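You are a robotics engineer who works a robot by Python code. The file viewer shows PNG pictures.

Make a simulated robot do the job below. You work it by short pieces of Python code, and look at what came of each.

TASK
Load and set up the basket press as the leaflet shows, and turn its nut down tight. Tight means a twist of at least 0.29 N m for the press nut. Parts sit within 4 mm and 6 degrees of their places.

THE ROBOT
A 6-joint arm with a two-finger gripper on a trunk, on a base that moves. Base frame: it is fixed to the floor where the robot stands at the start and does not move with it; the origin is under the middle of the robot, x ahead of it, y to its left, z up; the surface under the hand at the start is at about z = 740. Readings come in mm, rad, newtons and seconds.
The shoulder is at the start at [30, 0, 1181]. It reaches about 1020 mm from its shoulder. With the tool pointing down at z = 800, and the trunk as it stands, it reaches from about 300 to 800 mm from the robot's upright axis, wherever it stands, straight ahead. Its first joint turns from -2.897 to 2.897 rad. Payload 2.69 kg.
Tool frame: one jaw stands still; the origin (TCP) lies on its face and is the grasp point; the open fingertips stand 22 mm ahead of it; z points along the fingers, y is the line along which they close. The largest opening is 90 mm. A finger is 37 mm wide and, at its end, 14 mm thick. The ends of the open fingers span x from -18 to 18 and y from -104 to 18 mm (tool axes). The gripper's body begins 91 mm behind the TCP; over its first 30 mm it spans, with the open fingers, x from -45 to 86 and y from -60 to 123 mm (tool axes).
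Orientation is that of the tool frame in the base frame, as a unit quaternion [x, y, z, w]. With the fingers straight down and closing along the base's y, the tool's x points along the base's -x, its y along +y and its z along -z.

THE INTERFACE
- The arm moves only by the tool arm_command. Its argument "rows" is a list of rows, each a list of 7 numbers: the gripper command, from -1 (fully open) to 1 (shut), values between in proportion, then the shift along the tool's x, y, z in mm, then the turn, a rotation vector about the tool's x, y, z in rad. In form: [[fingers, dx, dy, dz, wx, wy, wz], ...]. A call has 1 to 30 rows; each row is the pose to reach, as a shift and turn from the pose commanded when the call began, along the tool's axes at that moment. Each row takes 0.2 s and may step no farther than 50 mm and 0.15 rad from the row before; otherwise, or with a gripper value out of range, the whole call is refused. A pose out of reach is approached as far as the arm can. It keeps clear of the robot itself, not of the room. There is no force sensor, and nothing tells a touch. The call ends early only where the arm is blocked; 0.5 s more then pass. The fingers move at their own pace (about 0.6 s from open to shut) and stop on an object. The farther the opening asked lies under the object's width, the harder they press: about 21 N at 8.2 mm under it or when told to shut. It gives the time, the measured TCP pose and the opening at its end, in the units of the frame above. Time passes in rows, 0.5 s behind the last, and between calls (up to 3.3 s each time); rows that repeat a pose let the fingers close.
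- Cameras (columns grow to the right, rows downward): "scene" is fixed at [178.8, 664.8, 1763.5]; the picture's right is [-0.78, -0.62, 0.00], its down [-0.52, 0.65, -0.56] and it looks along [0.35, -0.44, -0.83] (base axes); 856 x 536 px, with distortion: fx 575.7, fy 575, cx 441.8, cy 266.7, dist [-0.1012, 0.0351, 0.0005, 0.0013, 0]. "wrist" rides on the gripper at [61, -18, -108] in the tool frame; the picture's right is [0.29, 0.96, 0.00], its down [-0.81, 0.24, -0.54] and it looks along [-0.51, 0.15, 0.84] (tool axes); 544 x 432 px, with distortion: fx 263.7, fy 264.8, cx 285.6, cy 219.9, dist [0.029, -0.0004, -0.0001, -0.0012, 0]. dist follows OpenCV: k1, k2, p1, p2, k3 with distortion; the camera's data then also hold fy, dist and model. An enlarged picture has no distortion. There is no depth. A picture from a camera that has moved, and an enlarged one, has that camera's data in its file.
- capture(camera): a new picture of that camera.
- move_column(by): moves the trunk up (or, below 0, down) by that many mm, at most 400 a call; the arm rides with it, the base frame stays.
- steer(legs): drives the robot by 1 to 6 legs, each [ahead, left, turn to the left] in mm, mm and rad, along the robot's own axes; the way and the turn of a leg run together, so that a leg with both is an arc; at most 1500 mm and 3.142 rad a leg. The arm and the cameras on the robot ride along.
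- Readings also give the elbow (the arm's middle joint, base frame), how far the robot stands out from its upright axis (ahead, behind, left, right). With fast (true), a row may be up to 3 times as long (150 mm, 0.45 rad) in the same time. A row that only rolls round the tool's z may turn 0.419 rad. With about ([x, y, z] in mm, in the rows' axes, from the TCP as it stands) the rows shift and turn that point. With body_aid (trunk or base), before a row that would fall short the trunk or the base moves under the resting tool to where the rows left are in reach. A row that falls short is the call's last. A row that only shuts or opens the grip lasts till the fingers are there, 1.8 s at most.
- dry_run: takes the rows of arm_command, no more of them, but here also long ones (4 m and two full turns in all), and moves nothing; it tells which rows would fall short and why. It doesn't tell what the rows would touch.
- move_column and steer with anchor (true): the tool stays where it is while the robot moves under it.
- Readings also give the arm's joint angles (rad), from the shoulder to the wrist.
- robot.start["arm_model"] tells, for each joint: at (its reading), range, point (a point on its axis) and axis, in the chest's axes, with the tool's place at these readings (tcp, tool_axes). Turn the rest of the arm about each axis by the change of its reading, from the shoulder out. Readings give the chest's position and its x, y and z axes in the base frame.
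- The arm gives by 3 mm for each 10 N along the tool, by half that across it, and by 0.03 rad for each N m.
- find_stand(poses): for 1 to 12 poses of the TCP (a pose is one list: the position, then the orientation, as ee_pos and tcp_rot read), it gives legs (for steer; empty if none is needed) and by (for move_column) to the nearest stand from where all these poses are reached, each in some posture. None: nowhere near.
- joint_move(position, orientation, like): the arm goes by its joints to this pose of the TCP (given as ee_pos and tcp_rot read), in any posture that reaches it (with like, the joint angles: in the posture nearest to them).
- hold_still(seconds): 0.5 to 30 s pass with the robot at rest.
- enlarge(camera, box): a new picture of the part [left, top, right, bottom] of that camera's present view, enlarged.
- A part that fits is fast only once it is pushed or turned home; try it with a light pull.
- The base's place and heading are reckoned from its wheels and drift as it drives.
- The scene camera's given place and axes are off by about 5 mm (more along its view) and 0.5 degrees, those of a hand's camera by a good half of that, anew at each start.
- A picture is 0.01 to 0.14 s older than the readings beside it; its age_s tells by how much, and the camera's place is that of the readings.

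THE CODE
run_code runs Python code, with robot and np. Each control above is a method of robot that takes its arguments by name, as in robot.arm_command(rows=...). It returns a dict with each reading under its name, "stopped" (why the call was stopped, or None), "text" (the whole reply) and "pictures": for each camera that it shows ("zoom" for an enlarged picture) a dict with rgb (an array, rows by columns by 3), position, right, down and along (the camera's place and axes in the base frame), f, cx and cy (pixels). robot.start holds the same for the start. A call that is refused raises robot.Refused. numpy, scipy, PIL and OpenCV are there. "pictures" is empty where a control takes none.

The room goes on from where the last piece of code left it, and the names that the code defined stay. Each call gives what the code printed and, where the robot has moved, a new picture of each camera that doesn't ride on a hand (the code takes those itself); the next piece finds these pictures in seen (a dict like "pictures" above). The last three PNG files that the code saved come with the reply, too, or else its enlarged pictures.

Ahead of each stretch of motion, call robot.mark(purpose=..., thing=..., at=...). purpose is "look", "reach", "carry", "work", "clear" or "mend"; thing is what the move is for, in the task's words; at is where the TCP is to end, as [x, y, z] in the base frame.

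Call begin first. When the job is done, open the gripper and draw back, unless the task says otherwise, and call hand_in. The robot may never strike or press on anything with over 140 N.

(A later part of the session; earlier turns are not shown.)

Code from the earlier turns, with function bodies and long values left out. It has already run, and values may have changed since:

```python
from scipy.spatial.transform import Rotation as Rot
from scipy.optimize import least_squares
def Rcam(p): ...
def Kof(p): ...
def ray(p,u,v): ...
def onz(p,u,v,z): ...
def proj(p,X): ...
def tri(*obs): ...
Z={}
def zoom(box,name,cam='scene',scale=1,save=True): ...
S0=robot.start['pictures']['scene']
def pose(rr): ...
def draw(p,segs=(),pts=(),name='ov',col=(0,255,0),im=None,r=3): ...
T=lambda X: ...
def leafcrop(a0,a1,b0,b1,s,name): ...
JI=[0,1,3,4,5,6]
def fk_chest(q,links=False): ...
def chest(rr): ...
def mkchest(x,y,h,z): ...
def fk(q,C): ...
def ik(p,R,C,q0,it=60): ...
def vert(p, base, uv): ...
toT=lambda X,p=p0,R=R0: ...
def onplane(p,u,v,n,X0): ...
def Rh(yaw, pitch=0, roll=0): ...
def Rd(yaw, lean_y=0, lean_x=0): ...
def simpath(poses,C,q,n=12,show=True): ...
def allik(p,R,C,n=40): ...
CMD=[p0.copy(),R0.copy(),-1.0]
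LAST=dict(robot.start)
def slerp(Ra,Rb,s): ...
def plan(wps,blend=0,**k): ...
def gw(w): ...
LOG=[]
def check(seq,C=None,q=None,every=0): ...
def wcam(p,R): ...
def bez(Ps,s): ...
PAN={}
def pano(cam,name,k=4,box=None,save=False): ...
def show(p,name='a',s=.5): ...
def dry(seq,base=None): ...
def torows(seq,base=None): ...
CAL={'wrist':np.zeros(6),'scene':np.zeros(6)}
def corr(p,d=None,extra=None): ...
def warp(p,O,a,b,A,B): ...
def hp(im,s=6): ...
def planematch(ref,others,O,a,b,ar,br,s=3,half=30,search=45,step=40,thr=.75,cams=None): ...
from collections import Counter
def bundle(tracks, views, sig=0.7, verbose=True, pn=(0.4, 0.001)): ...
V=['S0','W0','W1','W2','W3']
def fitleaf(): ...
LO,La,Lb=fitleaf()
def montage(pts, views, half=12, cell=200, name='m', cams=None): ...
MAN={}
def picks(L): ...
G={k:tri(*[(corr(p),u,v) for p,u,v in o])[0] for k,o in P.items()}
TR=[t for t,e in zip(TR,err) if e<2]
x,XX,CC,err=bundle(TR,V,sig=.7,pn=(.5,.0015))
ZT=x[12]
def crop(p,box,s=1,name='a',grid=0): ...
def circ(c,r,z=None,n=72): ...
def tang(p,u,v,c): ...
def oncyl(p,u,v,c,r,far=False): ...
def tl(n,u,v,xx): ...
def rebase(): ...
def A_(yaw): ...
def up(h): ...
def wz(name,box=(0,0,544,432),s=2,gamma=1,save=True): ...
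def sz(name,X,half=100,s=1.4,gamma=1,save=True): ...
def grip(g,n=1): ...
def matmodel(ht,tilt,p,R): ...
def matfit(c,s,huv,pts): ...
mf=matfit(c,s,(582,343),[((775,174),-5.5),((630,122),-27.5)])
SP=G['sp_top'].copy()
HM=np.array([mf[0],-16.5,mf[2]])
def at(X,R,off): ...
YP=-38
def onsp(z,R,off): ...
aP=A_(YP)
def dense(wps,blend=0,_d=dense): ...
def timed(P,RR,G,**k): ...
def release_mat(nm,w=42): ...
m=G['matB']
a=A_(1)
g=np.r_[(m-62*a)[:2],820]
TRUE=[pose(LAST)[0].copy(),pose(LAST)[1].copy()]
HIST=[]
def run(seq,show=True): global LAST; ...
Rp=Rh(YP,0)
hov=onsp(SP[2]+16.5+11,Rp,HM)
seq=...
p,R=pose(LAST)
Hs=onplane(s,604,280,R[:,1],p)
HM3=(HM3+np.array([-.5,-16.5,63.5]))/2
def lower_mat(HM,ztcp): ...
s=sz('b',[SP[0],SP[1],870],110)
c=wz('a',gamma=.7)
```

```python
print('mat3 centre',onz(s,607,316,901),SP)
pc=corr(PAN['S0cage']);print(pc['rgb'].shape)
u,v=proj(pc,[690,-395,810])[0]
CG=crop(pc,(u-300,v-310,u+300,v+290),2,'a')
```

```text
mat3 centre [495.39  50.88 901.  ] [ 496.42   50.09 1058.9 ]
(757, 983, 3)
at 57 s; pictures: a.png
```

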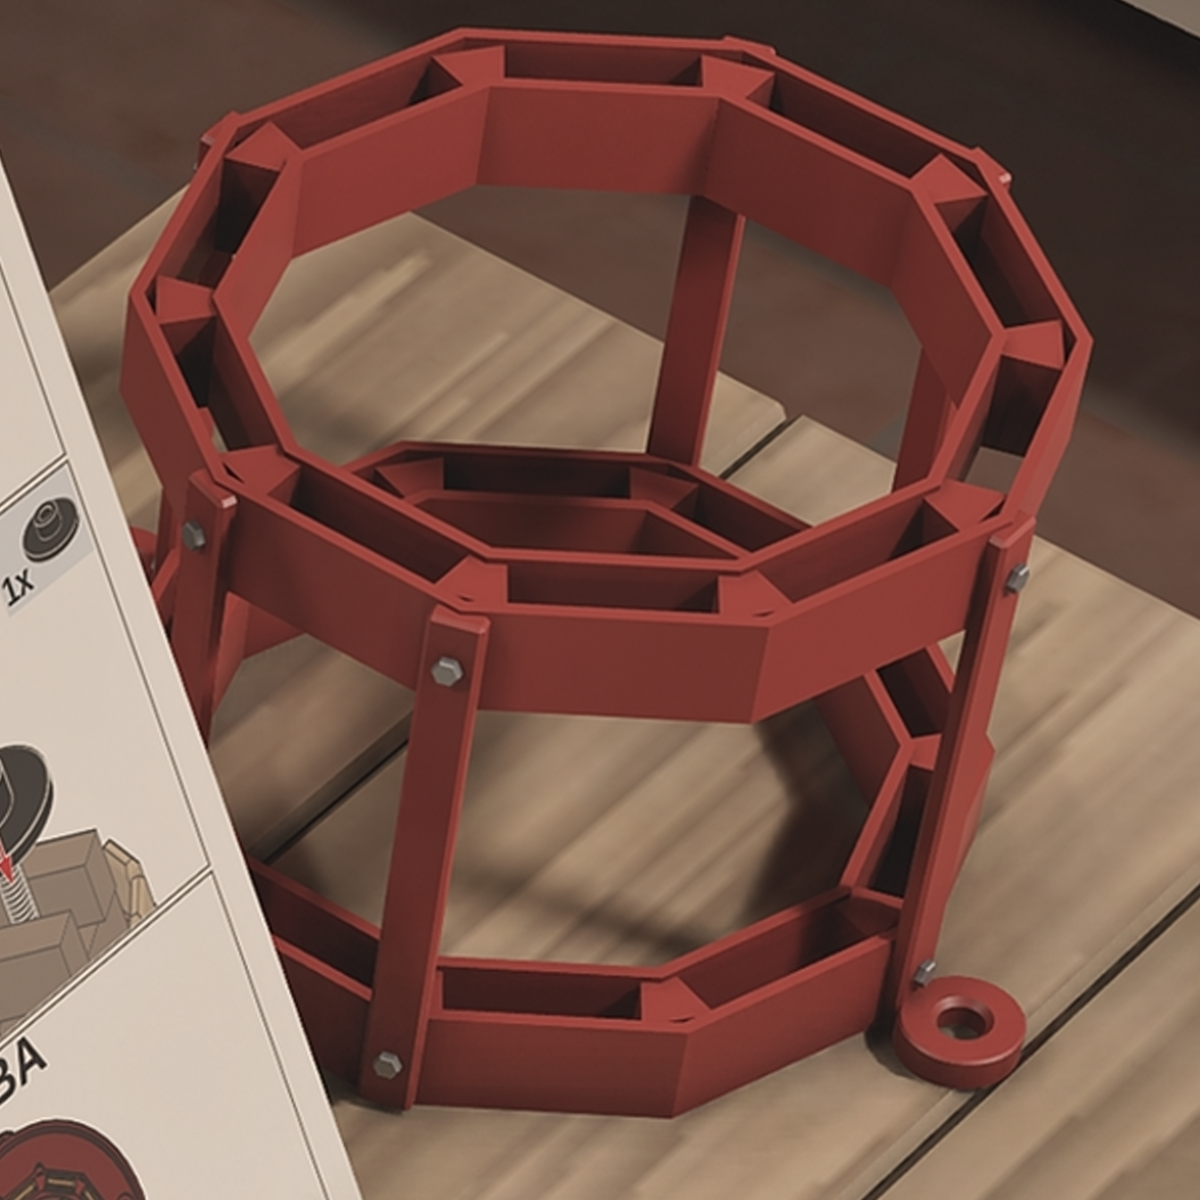

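```python
def cv(x,k,r,z):a=x[2]+np.radians(-36*k);return np.array([x[0]+r*np.cos(a),x[1]+r*np.sin(a),z])
def cres(x):
    ro,ri,zt,zb,z1,rl,zl=x[3:];e=[]
    for k,uv in[(1,(770,627)),(4,(131,293)),(6,(462,28)),(9,(1093,342))]:e+=list(proj(CG,cv(x,k,ro,zt))[0]-uv)
    for k,uv in[(1,(753,722)),(4,(120,388))]:e+=list(proj(CG,cv(x,k,ro,zb))[0]-uv)
    e+=list(proj(CG,cv(x,1,ro,z1))[0]-(690,1033))+list(proj(CG,cv(x,1,ro,ZT))[0]-(675,1116))
    for k,uv in enumerate([(928,478),(742,559),(492,547),(297,444),(225,300),(302,163),(490,87),(720,97),(908,191),(993,336)]):e+=list(proj(CG,cv(x,k,ri,zt))[0]-uv)
    e+=list(proj(CG,cv(x,0,rl,zl))[0]-(965,1016))+[(rl-111.75)*5]
    return e
r=least_squares(cres,[700,-400,np.pi,96,76,866,843,764,112,749]);cx=r.x;print(cx,np.degrees(cx[2]),np.abs(r.fun).max(),'apothems',cx[3:5]*np.cos(np.radians(18)))
def slotco(X,k,x=cx):
    a=x[2]+np.radians(-36*(k+.5));n=np.array([np.cos(a),np.sin(a)]);d=X[:2]-x[:2];return np.array([d@n,d@[-n[1],n[0]]]).round(1)
for uv in[(508,562),(507,602),(719,572),(719,613)]:print(slotco(onz(CG,*uv,cx[5]),1))
for uv in[(505,46),(504,79),(701,55),(701,86)]:print(slotco(onz(CG,*uv,cx[5]),6))
for uv in[(443,967),(441,1009),(642,977),(641,1019)]:print('low',slotco(onz(CG,*uv,cx[7]),1))
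print('lug hole',np.linalg.norm(onz(CG,936,1016,749)-onz(CG,994,1018,749)),np.linalg.norm(onz(CG,944,1022,747.5)-onz(CG,987,1024,747.5)))
PINA=np.degrees(np.arctan2(*(G['pinL']-G['pinR'])[1::-1]));print('pin line',PINA,(G['pinL']+G['pinR'])/2,np.linalg.norm(G['pinL']-G['pinR']))
# staves in the rack
pr=corr(PAN['S0']);u,v=proj(pr,[770,400,850])[0]
RK=crop(pr,(u-520,v-520,u+560,v+520),1.25,'a')
u,v=proj(CC['W1'],[770,400,850])[0]
RK1=crop(CC['W1'],(590,660,1140,1400),1.6,'b')
```

```text
[ 706.84 -408.99    3.1    97.08   77.1   869.04  845.79  764.18  111.89  748.82] 177.41411275752188 4.947399708659532 apothems [92.33 73.33]
[ 77.1 -21. ]
[ 89.  -21.3]
[76.9 20.2]
[89.1 19.9]
[87.3 20.5]
[76.1 20.8]
[ 87.3 -20.3]
[ 76.8 -20.1]
low [ 76.5 -21. ]
low [ 89.2 -21.4]
low [76.3 20.4]
low [88.9 20. ]
lug hole 12.16629622045831 9.017166077931494
pin line 86.65991726846785 [496.35  50.11 818.29] 223.50787330926894
at 57 s; pictures: a.png, b.png
```

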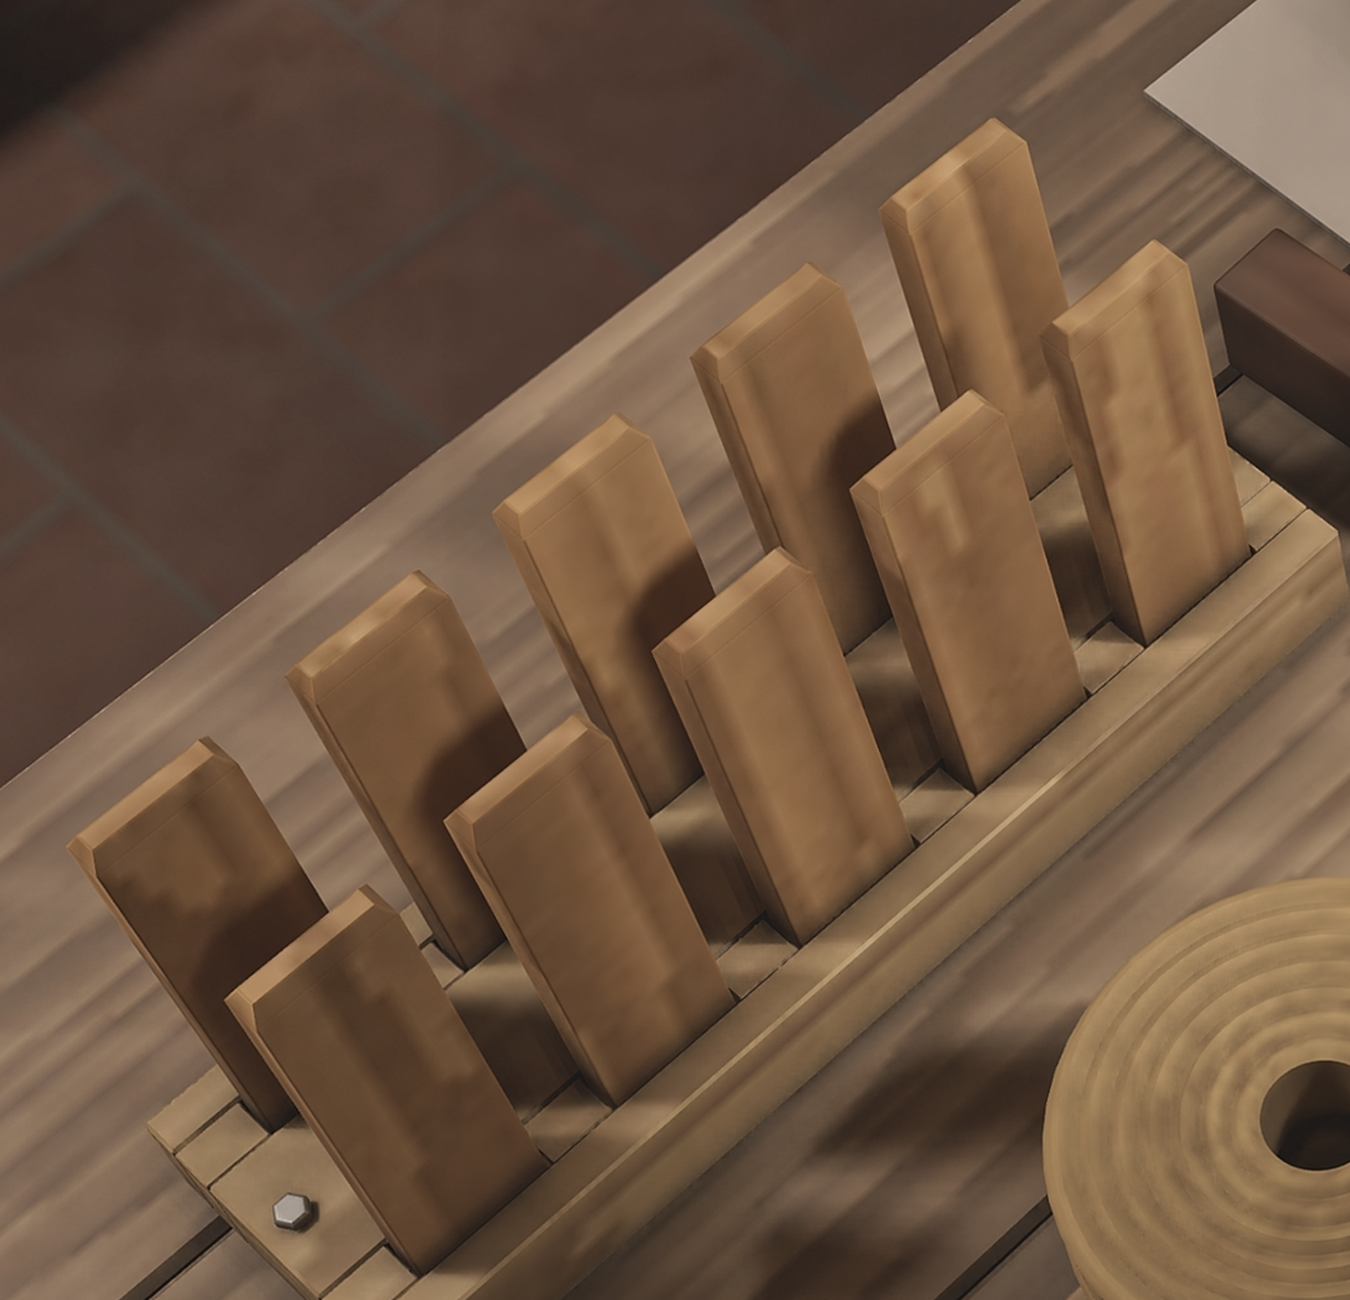

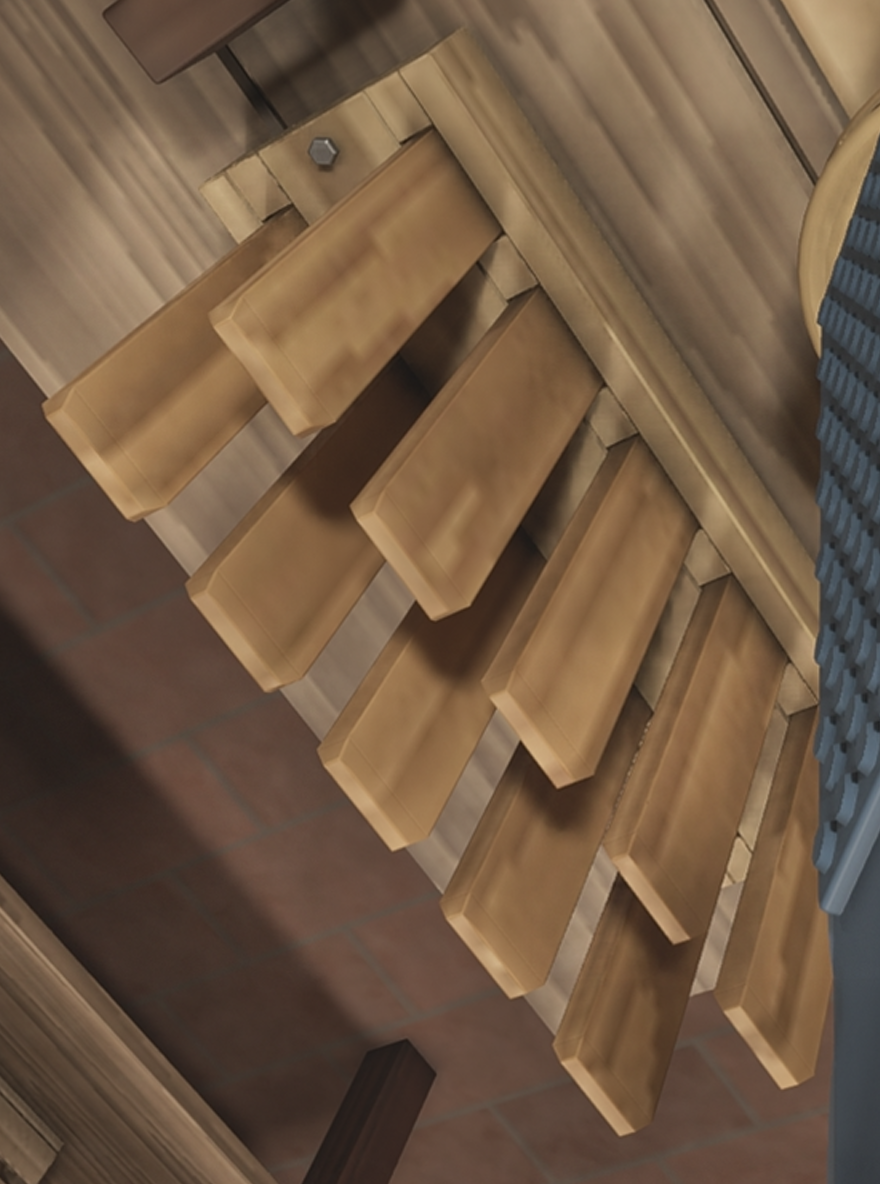

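```python
sv={'F1':((1111,286),(263,378)),'F2':((923,439),(401,566)),'F3':((729,600),(531,738)),'F4':((521,768),(650,898)),'F5':((306,944),(761,1048)),
'B1':((949,164),(94,466)),'B2':((762,310),(235,641)),'B3':((567,463),(365,804)),'B4':((364,625),(485,954)),'B5':((148,793),(596,1096))}
ST={}
for k,(a_,b_) in sv.items():
    ST[k],e=tri((RK,*a_),(RK1,*b_));print(k,ST[k],e)
zt=np.mean([v[2] for v in ST.values()]);print(zt)
for k,(a_,b_) in sv.items():print(k,onz(RK,*a_,zt),onz(RK1,*b_,zt))
print('rack top',tri((RK,1338,531),(RK1,461,30)),tri((RK,1146,647),(RK1,503,233)))
zr=773
print('F1 base front corners',onz(RK,1146,647,zr),onz(RK,1250,553,zr),'back',onz(RK,1114,620,zr))
print('F5 base',onz(RK,418,1277,zr),onz(RK,551,1162,zr),onz(RK,386,1246,zr))
# trunk radius from the scene picture
cS=corr(S0)
for uv in[(643,345),(660,410),(700,445),(760,463),(544,455)]:print(uv,tang(cS,*uv,np.zeros(3)))
print('edge',[onz(corr(Z[n]),u,v,ZT) for n,u,v in[('s_mats',755,800),('s_mats',1280,145),('s_left',1222,232)]])
print('table leg',onz(corr(Z['s_pan']),1122,745,0),onz(corr(Z['s_pan']),1062,708,0))
print('chair',onz(CC['W1'],2*872,2*262,0),onz(CC['W1'],2*915,2*378,0),onz(CC['W2'],2*380,2*795,0))
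```

```text
F1 [718.78 273.06 911.11] [0.03 0.03]
F2 [723.55 334.5  909.89] [0.17 0.17]
F3 [726.78 396.07 909.64] [0.13 0.13]
F4 [730.84 458.06 909.34] [0.07 0.07]
F5 [733.6  519.62 910.57] [0.07 0.07]
B1 [778.84 269.7  910.52] [0.32 0.32]
B2 [783.17 331.06 909.51] [0.12 0.12]
B3 [786.69 392.66 909.59] [0.06 0.06]
B4 [790.09 454.09 909.36] [0.22 0.22]
B5 [793.61 515.74 910.05] [0.25 0.25]
909.9565995379568
F1 [719.49 272.54 909.96] [719.71 273.23 909.96]
F2 [723.31 334.59 909.96] [723.7  334.48 909.96]
F3 [726.42 396.22 909.96] [726.7  395.93 909.96]
F4 [730.52 458.19 909.96] [730.24 457.63 909.96]
F5 [734.09 519.5  909.96] [734.   520.11 909.96]
B1 [778.87 269.62 909.96] [779.8  269.71 909.96]
B2 [782.7  331.3  909.96] [782.91 330.92 909.96]
B3 [786.35 392.8  909.96] [786.42 392.48 909.96]
B4 [789.38 454.32 909.96] [789.8  453.74 909.96]
B5 [793.37 515.8  909.96] [794.04 515.89 909.96]
rack top (array([690.57, 233.86, 774.38]), array([6.38, 6.38])) (array([714.02, 293.69, 774.13]), array([0.31, 0.31]))
F1 base front corners [714.28 293.32 773.  ] [712.79 253.08 773.  ] back [727.24 292.32 773.  ]
F5 base [729.38 540.99 773.  ] [726.8  499.01 773.  ] [742.09 540.3  773.  ]
(643, 345) (166.4, 681.6)
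(660, 410) (53.2, 459.3)
(700, 445) (61.8, 479.4)
(760, 463) (155.4, 657.3)
(544, 455) (239.7, -236.5)
edge [array([316.69, 480.86, 741.13]), array([305.06, 108.43, 741.13]), array([ 264.63, -530.82,  741.13])]
table leg [ 288.23 -465.29    0.  ] [ 341.79 -465.72    0.  ]
chair [120.71 619.87   0.  ] [131.92 915.95   0.  ] [134.85 611.52   0.  ]
at 57 s; pictures: none, as the robot has not moved
```

```python
def boxpts(x,y,z,d=9):
    g=[np.linspace(a,b,max(int(abs(b-a)/d)+2,2)) for a,b in(x,y,z)];P=np.array(np.meshgrid(*g)).reshape(3,-1).T
    k=np.zeros(len(P),bool)
    for i,(a,b) in enumerate((x,y,z)):k|=np.isclose(P[:,i],a)|np.isclose(P[:,i],b)
    return P[k]
def cylpts(r,z0,z1,d=10):
    a=np.linspace(0,2*np.pi,int(6.3*r/d),endpoint=False);return np.array([[r*np.cos(t),r*np.sin(t),z] for t in a for z in np.linspace(z0,z1,int(abs(z1-z0)/d)+2)])
PIV=np.array([0,-42,-86.])
def hand(w):
    jaw=boxpts((-18,18),(-67,-45),(-86,24));th=np.arcsin(np.clip((w-44.6)/100,-1,1))
    jaw=(jaw-PIV)@Rot.from_euler('x',th).as_matrix().T+PIV
    return {'fix':np.vstack([boxpts((-18,18),(0,16),(-30,22)),boxpts((-20,20),(0,32),(-100,-30))]),'jaw':jaw,
      'palm':np.vstack([boxpts((-28,28),(-62,35),(-125,-91)),boxpts((-26,26),(-62,-22),(-91,-66))]),'flange':cylpts(47,-290,-112),'lamp':boxpts((-45,45),(50,123),(-175,-91)),'cam':boxpts((42,90),(-42,4),(-145,-94))}
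def sd_cyl(P,c,r,z0,z1):
    a=np.linalg.norm(P[:,:2]-np.array(c)[:2],axis=1)-r;b=np.maximum(z0-P[:,2],P[:,2]-z1);return np.minimum(np.maximum(a,b),0)+np.hypot(np.maximum(a,0),np.maximum(b,0))
def sd_box(P,c,R,h):
    q=np.abs((P-c)@R)-h;return np.linalg.norm(np.maximum(q,0),axis=1)+np.minimum(q.max(1),0)
Rz=lambda d:Rot.from_euler('z',d,degrees=True).as_matrix()
LR=np.c_[La,Lb,np.cross(La,Lb)]
OBS={'spindle':lambda P:sd_cyl(P,SP,11,800,1059),'pan':lambda P:sd_cyl(P,SP,137,741,825),'mats':lambda P:sd_cyl(P,SP,70,800,901),
 'leaflet':lambda P:sd_box(P,LO+La*211+Lb*149,LR,np.array([212,150,3])),'table':lambda P:sd_box(P,np.array([620,50,720]),Rz(-2.9),np.array([325,600,21.1])),
 'rack':lambda P:sd_box(P,np.array([756,394,825]),Rz(-3.4),np.array([38,146,85]))}
def clear(seq,skip=(),extra=None,obs=None,top=4):
    res={}
    for i,(p,R,g) in enumerate(seq):
        H=hand((1-g)*45 if g<.95 else LAST['grip_width'] if CMD[2]>.95 else 15)
        if extra is not None:H['held']=extra
        for k,Pt in H.items():
            Pw=Pt@R.T+p
            for o,f in {**OBS,**(obs or {})}.items():
                if (k,o) in skip or o in skip:continue
                d=f(Pw).min()
                if d<res.get((k,o),(1e9,))[0]:res[k,o]=(d,i)
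    print('clearance',[(k,round(float(v[0]),1),v[1]) for k,v in sorted(res.items(),key=lambda t:t[1][0])[:top]])
print(hand(90)['jaw'][:,1].min(),hand(20)['jaw'][:,1].max())
def jpath(ctrl,g,n=30):
    # joint-space Bezier from the present posture; ctrl = list of joint vectors or (p,R)
    C=chest(LAST);qs=[ik(CMD[0],CMD[1],C,np.array(LAST['joint angles']))[0]]
    for c in ctrl:qs.append(np.array(c) if len(c)==7 else ik(np.array(c[0],float),c[1],C,c[2] if len(c)>2 else qs[-1])[0])
    return [fk(bez(qs,s),C)+(g,) for s in np.linspace(0,1,n+1)[1:]]
CH=np.degrees(cx[2])-18;nC=A_(CH);gC=np.r_[cx[:2],0]+nC*(92.3+1.0)+up(869);RC=Rd(CH);print(gC,CH)
pre=gC+nC*5+up(75)
qC=[s for s in allik(pre,RC,chest(LAST)) if abs(s[4])<.5];print(qC)
rebase()
q0=np.array(LAST['joint angles']);qa=q0.copy();qa[1]=.25;qa[3]=2.2;qa[0]=-.85;qa[4]=-1.2
qb=qC[0].copy();qb[1]=.1;qb[3]=1.8;qb[5]=1.2;qb[0]=.5
WP=jpath([qa,qb,qC[0]],gw(36));seq=plan(WP);check(seq,every=3);clear(seq)
```

```text
-114.21504208750233 -17.847809484818423
[ 619.49 -376.18  869.  ] 159.41411275752188
[array([ 0.57,  1.02,  0.  ,  1.16,  0.  ,  0.97, -1.78])]
0 [401. 127. 971.] [-0.96  0.91  2.37 -1.54  1.35 -1.4 ]
3 [ 428.  120. 1040.] [-0.87  0.71  2.3  -1.39  1.34 -1.41]
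6 [ 443.   74. 1090.] [-0.71  0.54  2.21 -1.18  1.33 -1.45]
9 [ 450.   20. 1117.] [-0.51  0.44  2.12 -0.97  1.3  -1.5 ]
12 [ 459.  -32. 1132.] [-0.29  0.38  2.   -0.75  1.27 -1.56]
15 [ 481.  -88. 1138.] [-0.05  0.38  1.86 -0.52  1.22 -1.63]
18 [ 524. -169. 1131.] [ 0.22  0.46  1.68 -0.28  1.16 -1.7 ]
21 [ 575. -282. 1084.] [ 0.45  0.66  1.45 -0.08  1.07 -1.76]
24 [ 608. -362.  983.] [ 0.56  0.93  1.22 -0.    0.99 -1.78]
n 27 ik err 0.0000 max dq [0.09 0.09 0.08 0.08 0.03 0.02] qmin [-0.96  0.38  1.16 -1.54  0.97 -1.78] qmax [ 0.57  1.02  2.37  0.    1.35 -1.4 ] end [ 0.57  1.02  1.16  0.    0.97 -1.78]
clearance [(('jaw', 'spindle'), 2.3, 8), (('fix', 'spindle'), 36.1, 5), (('jaw', 'mats'), 40.8, 0), (('palm', 'spindle'), 64.9, 11)]
at 57 s; pictures: none, as the robot has not moved
```

```python
qa=q0.copy();qa[1]=-.05;qa[3]=2.2;qa[0]=-.95;qa[4]=-1.3
qb=qC[0].copy();qb[1]=.15;qb[3]=1.65;qb[5]=1.2;qb[0]=.55
WP=jpath([qa,qb,qC[0]],gw(36));off=pre-WP[-1][0]
seq=plan(WP);check(seq,every=4);clear(seq);print(dry(seq))
robot.mark(purpose='reach',thing='cage',at=gC.round().tolist())
run(seq)
def cagesegs(c,yaw,zb,Rt=None):
    # cage model lines; c = centre, zb = bottom height
    out=[];x=[0,0,np.radians(yaw)];Rt=np.eye(3) if Rt is None else Rt;o=np.array([c[0],c[1],zb])
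    for r,h in[(97.08,128),(77.1,128),(97.08,105),(97.08,23),(97.08,0),(77.1,23)]:out.append(np.array([cv(x,k,r,h) for k in range(11)])@Rt.T+o)
    for k in(0,5):
        L=cv(x,k,111.75,7.7);out+=[circ(L,4.5,n=24)@Rt.T+o,circ(L,13.3,n=24)@Rt.T+o]
    return out
c=wz('a');draw(c,cagesegs(cx,np.degrees(cx[2]),ZT),name='a');
```

```text
0 [401. 130. 973.] [-0.96  0.91  2.37 -1.55  1.35 -1.4 ]
4 [ 443.  139. 1088.] [-0.87  0.58  2.28 -1.38  1.34 -1.42]
8 [ 467.   73. 1162.] [-0.65  0.36  2.14 -1.12  1.31 -1.47]
12 [ 484.   -8. 1191.] [-0.36  0.28  1.98 -0.83  1.27 -1.55]
16 [ 515. -100. 1193.] [-0.02  0.32  1.78 -0.51  1.21 -1.64]
20 [ 569. -237. 1148.] [ 0.35  0.52  1.51 -0.18  1.12 -1.73]
24 [ 606. -354. 1024.] [ 0.55  0.85  1.26 -0.02  1.01 -1.78]
n 28 ik err 0.0000 max dq [0.09 0.1  0.07 0.09 0.03 0.02] qmin [-0.96  0.28  1.16 -1.55  0.97 -1.78] qmax [ 0.57  1.02  2.37  0.    1.35 -1.4 ] end [ 0.57  1.02  1.16  0.    0.97 -1.78]
clearance [(('jaw', 'mats'), 42.3, 0), (('jaw', 'spindle'), 49.1, 8), (('fix', 'spindle'), 69.9, 5), (('fix', 'mats'), 74.4, 0)]
every row is in reach
t 63.4 n 28 pos [ 613.8 -375.7  945.3] err [-1.01 -1.28  1.3 ] [-4. -5. -6.] cum [-0.28  0.05 -2.23] [-1.  4.  1.] grip 35.7 q [ 0.57  0.99  1.2   0.    0.94 -1.78]
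at 63 s; pictures: scene, a.png
```

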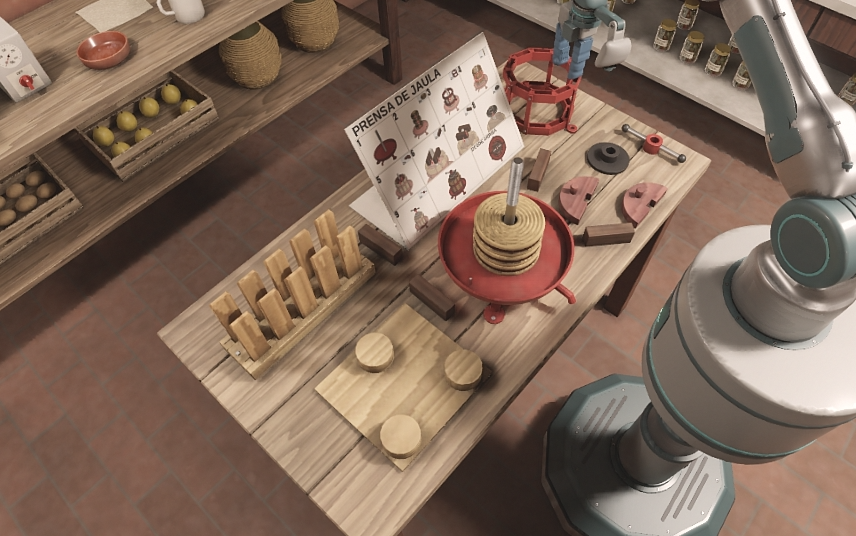

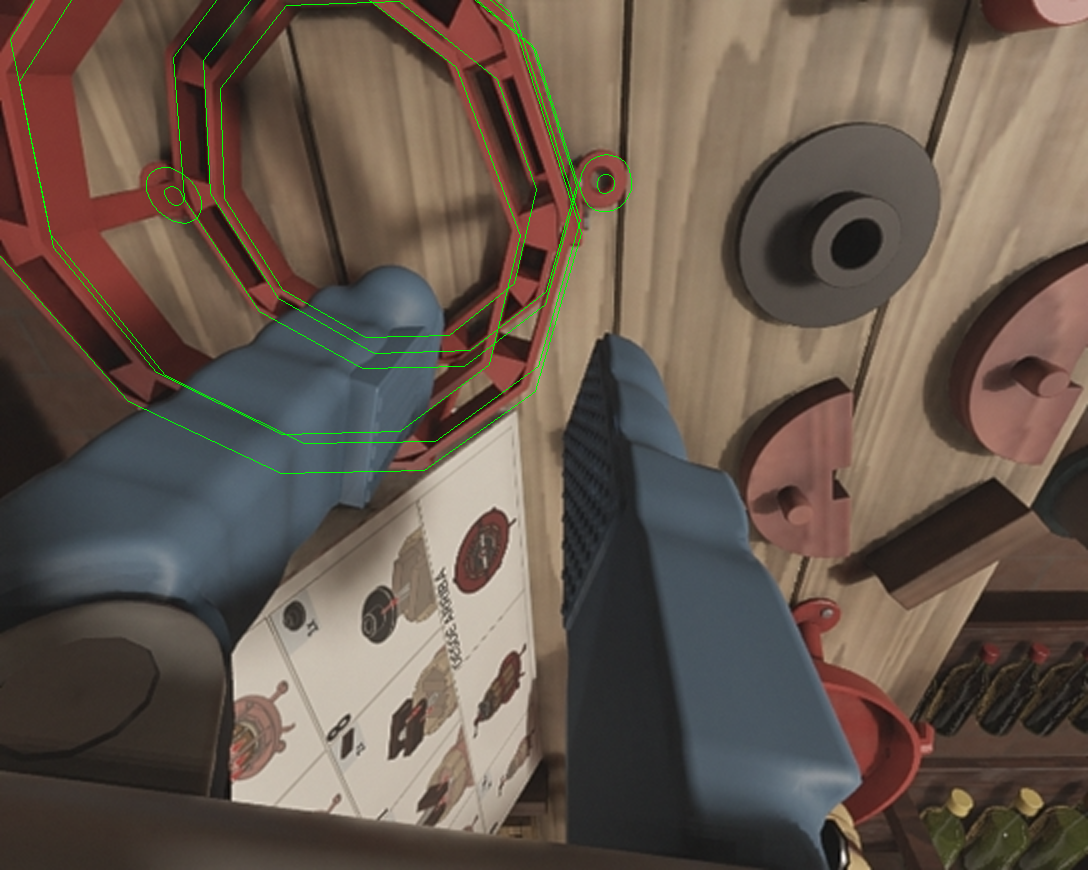

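```python
pano('wrist','W4',4)
def newtracks(v,ref='S0',cams=None,search=14):
    cams={ref:CC[ref],v:cams or corr(PAN[v])}
    L=planematch(ref,[v],LO,La,Lb,(-5,425),(-5,302),search=search,step=60,cams=cams,thr=.85)
    T_=planematch(ref,[v],np.array([0,0,ZT]),np.array([0,1.,0]),np.array([1.,0,0]),(-560,680),(270,960),s=2,half=24,search=search,step=24,thr=.85,cams=cams)
    return [(X,o,'L') for X,o in L]+[(X,o,'T') for X,o in T_]
n4=newtracks('W4');print(Counter(t[2] for t in n4))
V.append('W4');TR2=TR+n4
x,XX,CC,err=bundle(TR2,V,sig=.7,verbose=False,pn=(.5,.0015))
TR=[t for t,e in zip(TR2,err) if e<2]
x,XX,CC,err=bundle(TR,V,sig=.7,pn=(.5,.0015))
print({t[2]:X for t,X in zip(TR,XX) if t[2] in MAN})
C4=crop(CC['W4'],(0,0,1300,1000),1,'a')
```

```text
Counter({'T': 37, 'L': 14})
wrist [-2.83 -1.21 -1.65  0.87 -3.67 -1.27] +- [0.58 0.61 1.39 0.87 0.84 1.14]
scene [ 5.23  4.98 -9.7   3.05  3.35 -4.48] +- [0.85 0.8  2.42 0.65 0.72 1.  ]
table 739.6253920990184 1.0154893411553796
S0 506 med res 0.12 
W0 274 med res 0.16 [-0.29  0.58 -0.11  0.97  0.26  0.1 ]
W1 130 med res 0.24 [ 0.24 -0.24  0.12 -0.53 -1.99  0.73]
W2 209 med res 0.24 [-0.18 -0.48 -0.33 -1.34  1.1  -0.1 ]
W3 49 med res 0.16 [-0.28  0.11 -0.11  0.67  1.64 -0.54]
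W4 48 med res 0.13 [ 0.44 -0.01  0.38  0.32 -1.34 -0.31]
{'sp_top': array([ 497.34,   49.58, 1058.49]), 'pinR': array([491.02, -62.42, 817.16]), 'pinL': array([503.75, 161.39, 817.08]), 'foot': array([435.56, 172.32, 748.7 ]), 'board_c': array([598.55, 254.69, 747.27]), 'knob1': array([ 477.78, -204.63,  783.36])}
at 63 s; pictures: a.png
```

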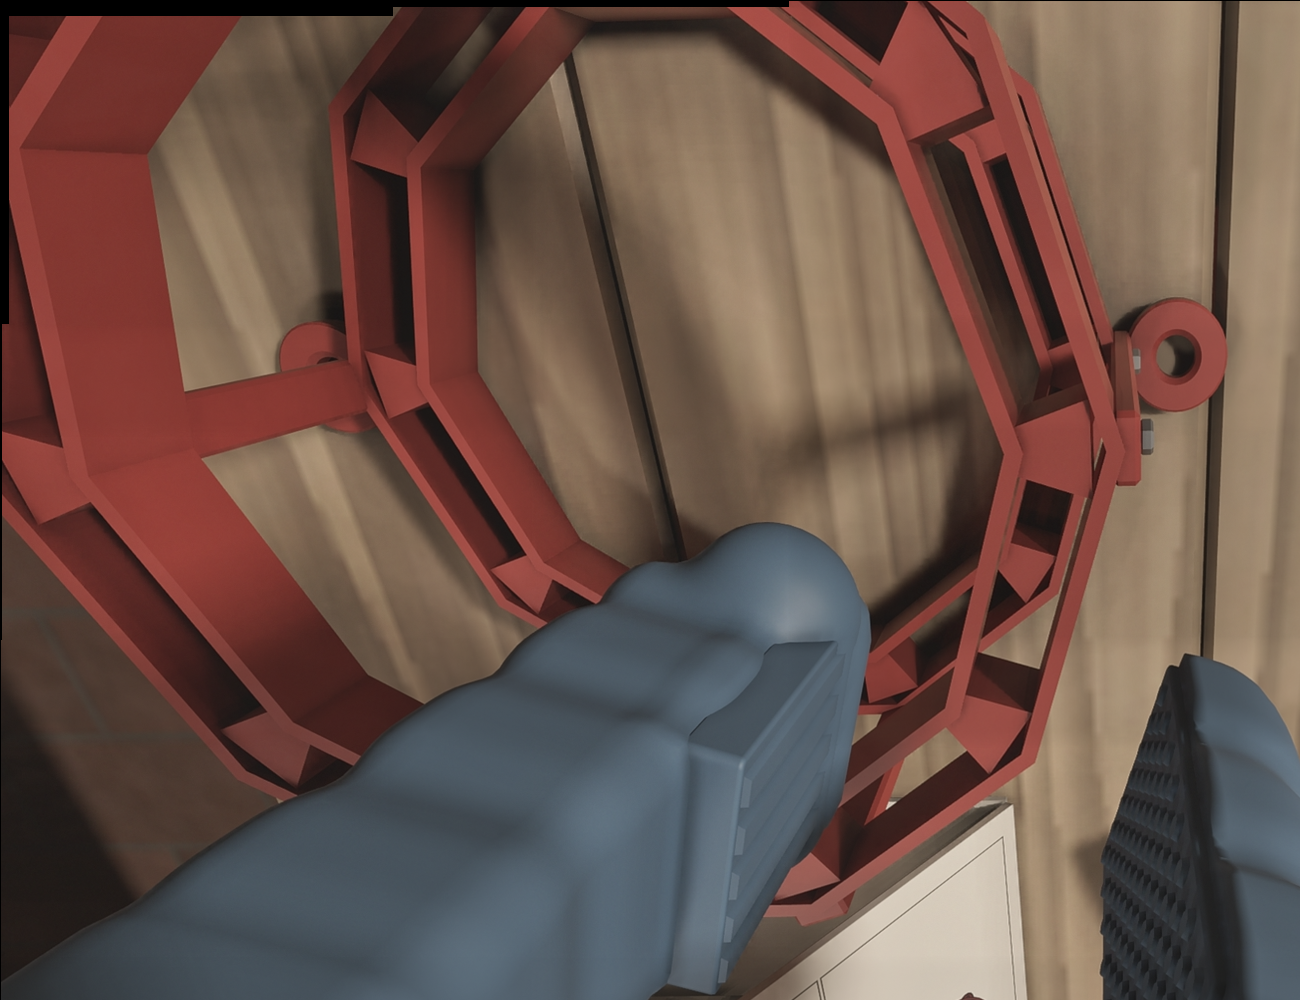

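```python
def adopt():
    global ZT,SP,LO,La,Lb,LR,PINA,PC
    CAL['wrist']=x[:6];CAL['scene']=x[6:12];ZT=x[12]
    for t,X in zip(TR,XX):
        if t[2] in MAN:G[t[2]]=X
    SP=G['sp_top'].copy();LO,La,Lb=fitleaf();LR=np.c_[La,Lb,np.cross(La,Lb)]
    PINA=np.degrees(np.arctan2(*(G['pinL']-G['pinR'])[1::-1]));print(SP,(G['pinL']+G['pinR'])/2,PINA,ZT)
adopt()
pc=corr(PAN['S0cage']);cg=corr(PAN['S0cage']);CG.update({k:cg[k] for k in('position','right','down','along')})
def cres(x):
    ro,ri,zt,zb,z1,rl,zl,z0=x[3:];e=[]
    def add(c,L,r,z):
        for k,uv in L:e.extend(proj(c,cv(x,k,r,z))[0]-uv)
    add(CG,[(1,(770,627)),(4,(131,293)),(6,(462,28)),(9,(1093,342))],ro,zt);add(CG,[(1,(753,722)),(4,(120,388))],ro,zb)
    add(CG,[(1,(690,1033))],ro,z1);add(CG,[(1,(675,1116))],ro,z0);add(CG,[(0,(965,1016))],rl,zl)
    add(CG,list(enumerate([(928,478),(742,559),(492,547),(297,444),(225,300),(302,163),(490,87),(720,97),(908,191),(993,336)])),ri,zt)
    add(C4,[(0,(1003,457)),(1,(945,709)),(9,(877,123)),(6,(22,148)),(5,(92,477)),(4,(297,724))],ri,zt);add(C4,[(1,(1034,762)),(4,(240,777))],ro,zt)
    add(C4,[(6,(423,167)),(5,(433,385)),(4,(541,562))],ri,z1);add(C4,[(6,(474,170)),(5,(477,373)),(4,(580,539))],ri,z0);add(C4,[(6,(330,108)),(4,(503,604))],ro,z1)
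    add(C4,[(6,(147,153)),(5,(199,451)),(4,(370,677))],ri,zb);add(C4,[(0,(1177,355))],rl,zl)
    return e
r=least_squares(cres,np.r_[cx[:10],740]);cx=r.x;print(cx,np.degrees(cx[2]),np.abs(r.fun).max(),np.std(r.fun),'apothems',cx[3:5]*np.cos(np.radians(18)))
for k,L in[(9,[(925,150),(990,118),(1018,425),(1086,397)]),(0,[(1025,481),(1080,496),(975,653),(1036,670)]),(5,[(53,428),(3,428)]),(4,[(90,503),(38,521),(264,709),(223,732)])]:
    print(k,[slotco(onz(C4,*uv,cx[5]),k,cx) for uv in L])
```

```text
leaf rms 0.18177320197050553 194 [ 0.86 -0.05 -0.5 ]
[ 497.34   49.58 1058.49] [497.38  49.48 817.12] 86.74442605449416 739.6253920990184
[ 708.89 -410.03    3.1    97.22   77.21  868.75  845.06  763.54  112.26  748.25  740.56] 177.44652767013486 5.507165009048322 1.6503143571496748 apothems [92.46 73.43]
9 [array([78.5, 18.7]), array([88.9, 19.1]), array([ 77.1, -20.5]), array([ 89.1, -20.2])]
0 [array([77.7, 20.5]), array([87.3, 20.8]), array([ 76.3, -11.7]), array([ 87.9, -11.7])]
5 [array([77.8, 17.1]), array([85.7, 19.4])]
4 [array([ 77.1, -20.6]), array([ 88. , -21.3]), array([77.1, 19.7]), array([88.1, 20.9])]
at 63 s; pictures: none, as the robot has not moved
```

```python
rebase()
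CH=np.degrees(cx[2])-18;nC=A_(CH);gC=np.r_[cx[:2],0]+nC*(92.46+.6)+up(868.5);RC=Rd(CH)
seq=plan([(gC+nC*5+up(30),RC,gw(36)),(gC+nC*4+up(5),RC,gw(36)),(gC,RC,gw(36))],blend=5,v=25,vend=8,dslow=10);check(seq);run(seq)
grip(1)
robot.mark(purpose='carry',thing='cage',at=[464,-36,929])
seq=plan([(gC+up(70),RC,1)],vstart=8,dstart=12,v=25);run(seq)
p,R=pose(LAST);cc=p-nC*92.7
c=wz('a');s=sz('b',[700,-405,880],110)
sg=cagesegs(cx,np.degrees(cx[2]),740.6+70);draw(c,sg,name='a');draw(s,sg,name='b');
```

```text
n 5 ik err 0.0000 max dq [0.   0.04 0.02 0.   0.02 0.  ] qmin [ 0.57  1.01  1.12 -0.    0.87 -1.78] qmax [ 0.57  1.14  1.19 -0.    0.93 -1.78] end [ 0.57  1.14  1.12 -0.    0.88 -1.78]
t 64.8 n 5 pos [ 621.5 -376.8  868. ] err [-0.25  0.56 -0.5 ] [ 5.  3. -4.] cum [-0.83  0.51 -2.76] [ 4.  7. -3.] grip 35.7 q [ 0.57  1.13  1.13  0.    0.88 -1.78]
t 65.3 n 1 pos [ 621.2 -376.7  867.5] err [-0.55  0.66 -1.  ] [4. 1. 2.] cum [-1.13  0.61 -3.26] [3. 5. 2.] grip 19.0 q [ 0.57  1.13  1.13  0.01  0.88 -1.78]
t 66.9 n 5 pos [ 620.1 -375.2  938.6] err [-1.65  2.16  0.1 ] [ 8.  3. -1.] cum [-1.95  2.2  -2.16] [ 6.  7. -1.] grip 25.0 q [ 0.57  1.02  1.16  0.01  0.97 -1.78]
at 67 s; pictures: scene, a.png, b.png
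```

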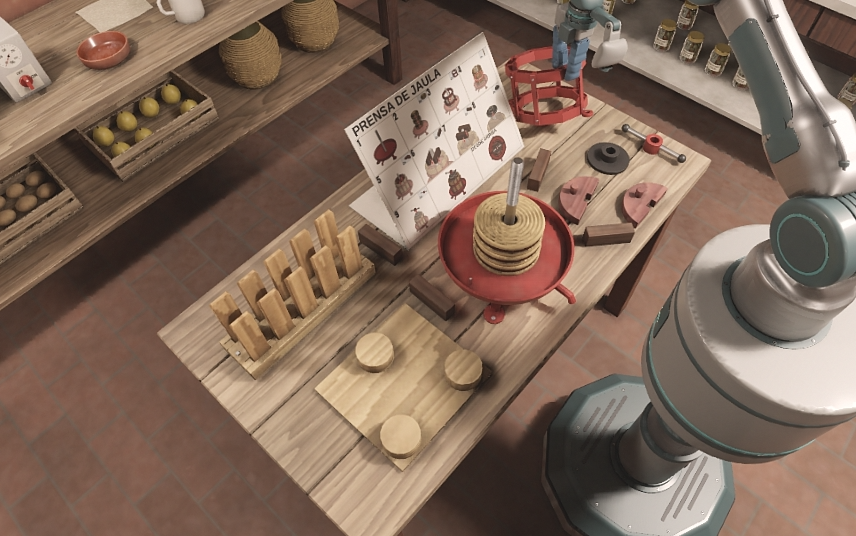

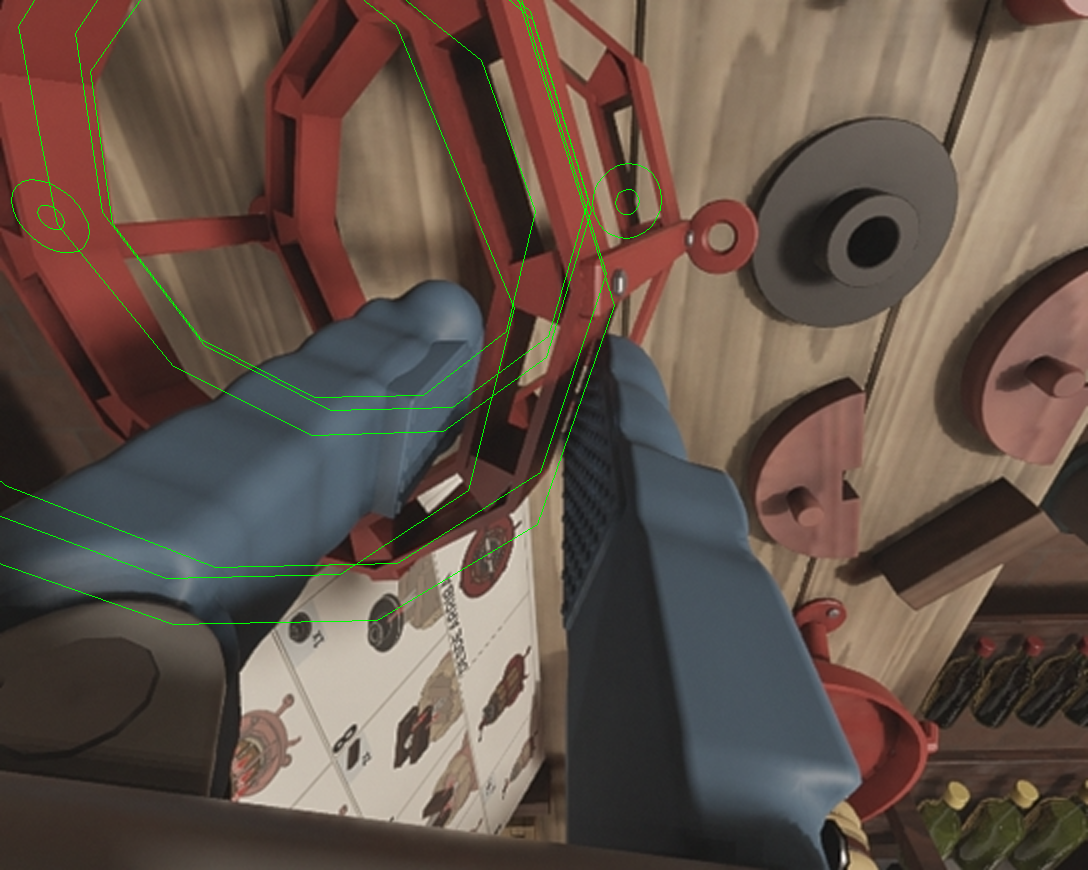

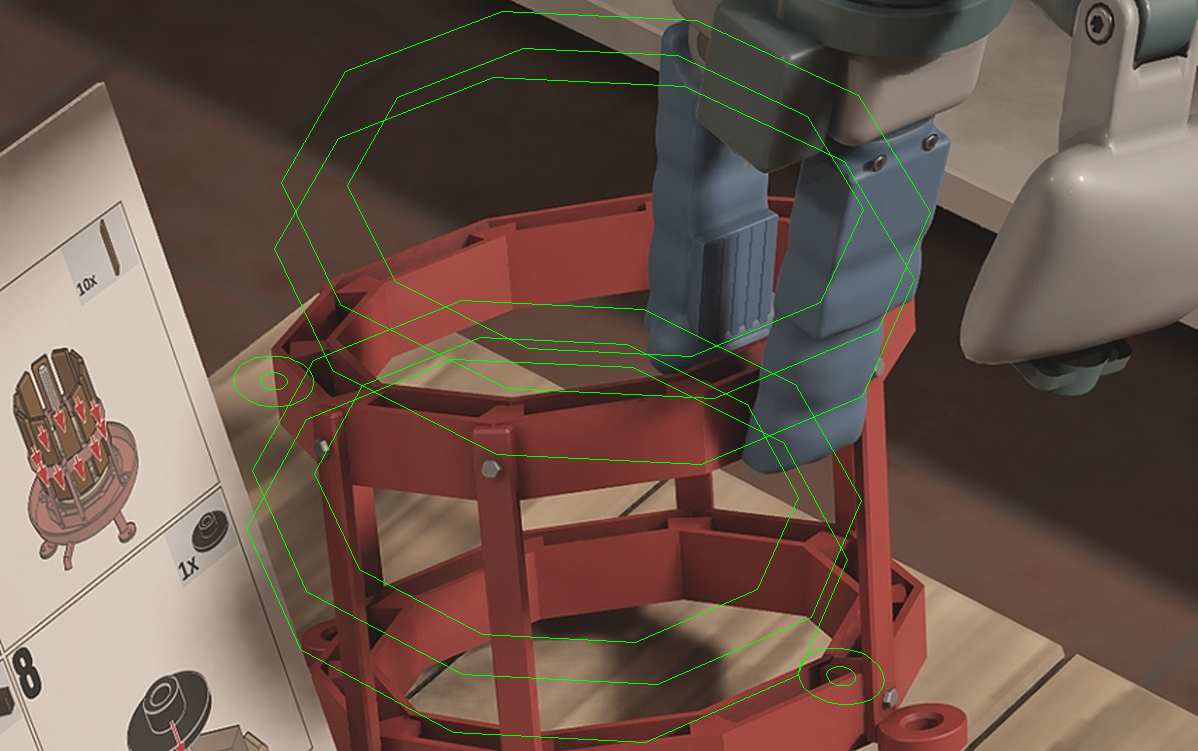

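```python
cW=wz('a');cS=sz('b',[690,-400,830],125);print(cS['rgb'].shape)
```

```text
(751, 1198, 3)
at 67 s; pictures: a.png, b.png
```

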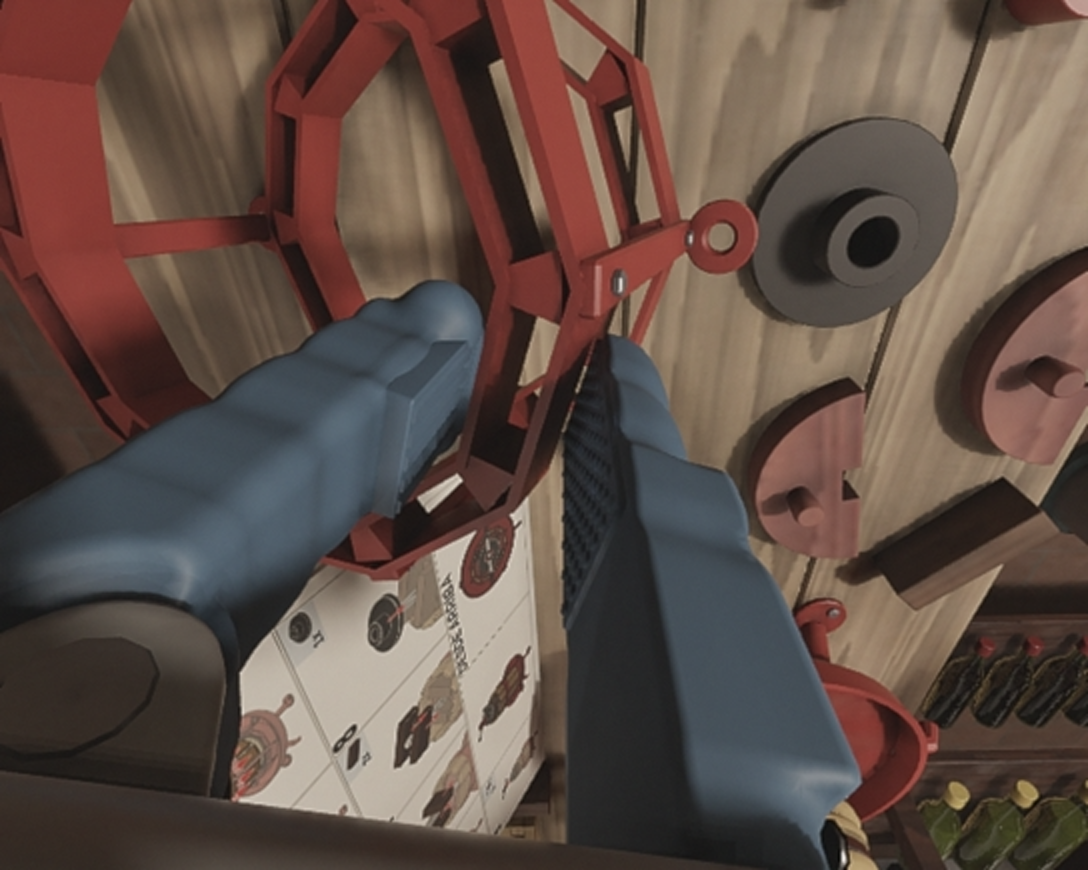

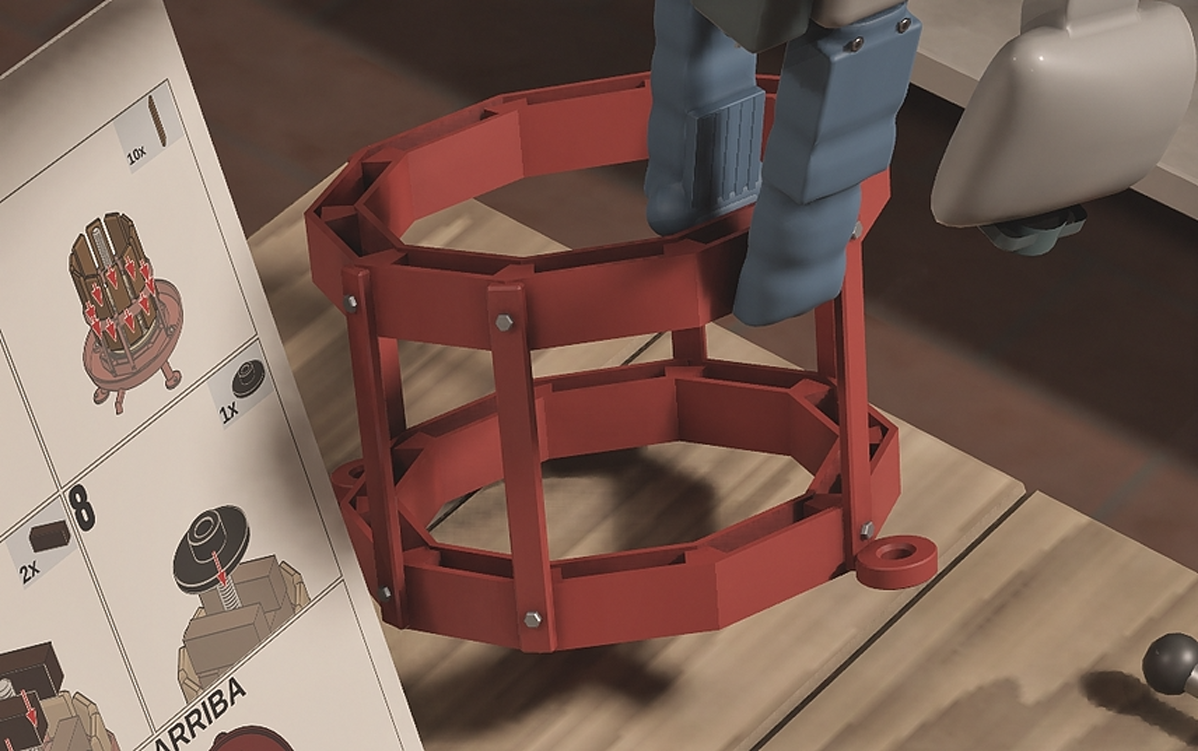

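```python
RO,RI,HT,HB,H1,RL,HL=97.2,77.2,128.3,104.7,23.1,112.0,7.8
def cp(k,r,h):return cv([0,0,0],k,r,h)
def cagefit(obs,x0):
    def res(x):
        Rm=Rot.from_euler('ZYX',x[3:],degrees=True).as_matrix()
        return np.concatenate([proj(c,x[:3]+Rm@cp(*m))[0]-uv for c,m,uv in obs])
    r=least_squares(res,x0);print('cage',r.x,'res',np.abs(r.fun).max().round(1));return r.x[:3],Rot.from_euler('ZYX',r.x[3:],degrees=True).as_matrix()
def cageov(o,Rm):return [s@Rm.T+o for s in cagesegs([0,0],0,0)]
o,Rm=cagefit([(cS,(0,RL,HL),(899,551)),(cS,(1,RO,0),(720,628)),(cS,(1,RO,H1),(717,562)),(cS,(4,RO,HT),(305,213)),(cS,(9,RO,H1),(898,430)),(cS,(7,RI,0),(680,440)),(cS,(7,RI,H1),(677,379)),(cS,(6,RI,HB),(523,176)),
 (cW,(0,RL,HL),(722,236)),(cW,(6,RI,HB),(96,83)),(cW,(5,RI,0),(332,222)),(cW,(6,RI,0),(341,118)),(cW,(9,RO,H1),(637,60))],[670,-395,770,177,-18,-5])
pts=np.vstack(cageov(o,Rm)[4:5]+[circ(cp(5,RL,0),13.3)@Rm.T+o]);print('lowest',pts[pts[:,2].argmin()],'tilt',np.degrees(np.arccos(Rm[2,2])))
p,R=pose(LAST)
for nm,r_,h in[('outer top',92.46,HT),('inner top',73.4,HT),('outer bottom',92.46,HB),('inner bottom',73.4,HB)]:print(nm,(o+Rm@cp(.5,r_,h)-p)@R)
draw(cS,cageov(o,Rm),name='b');
cz=wz('a',(170,120,330,270),gamma=.6)
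```

```text
cage [ 664.86 -392.88  782.8   178.64  -20.2    -7.39] res 4.6
lowest [ 781.35 -400.15  739.26] tilt 21.46047095649292
outer top [ 1.94 -9.    2.51]
inner top [  1.98 -26.78   9.39]
outer bottom [ 1.88 -0.49 24.52]
inner bottom [  1.91 -18.26  31.4 ]
at 67 s; pictures: b.png, a.png
```

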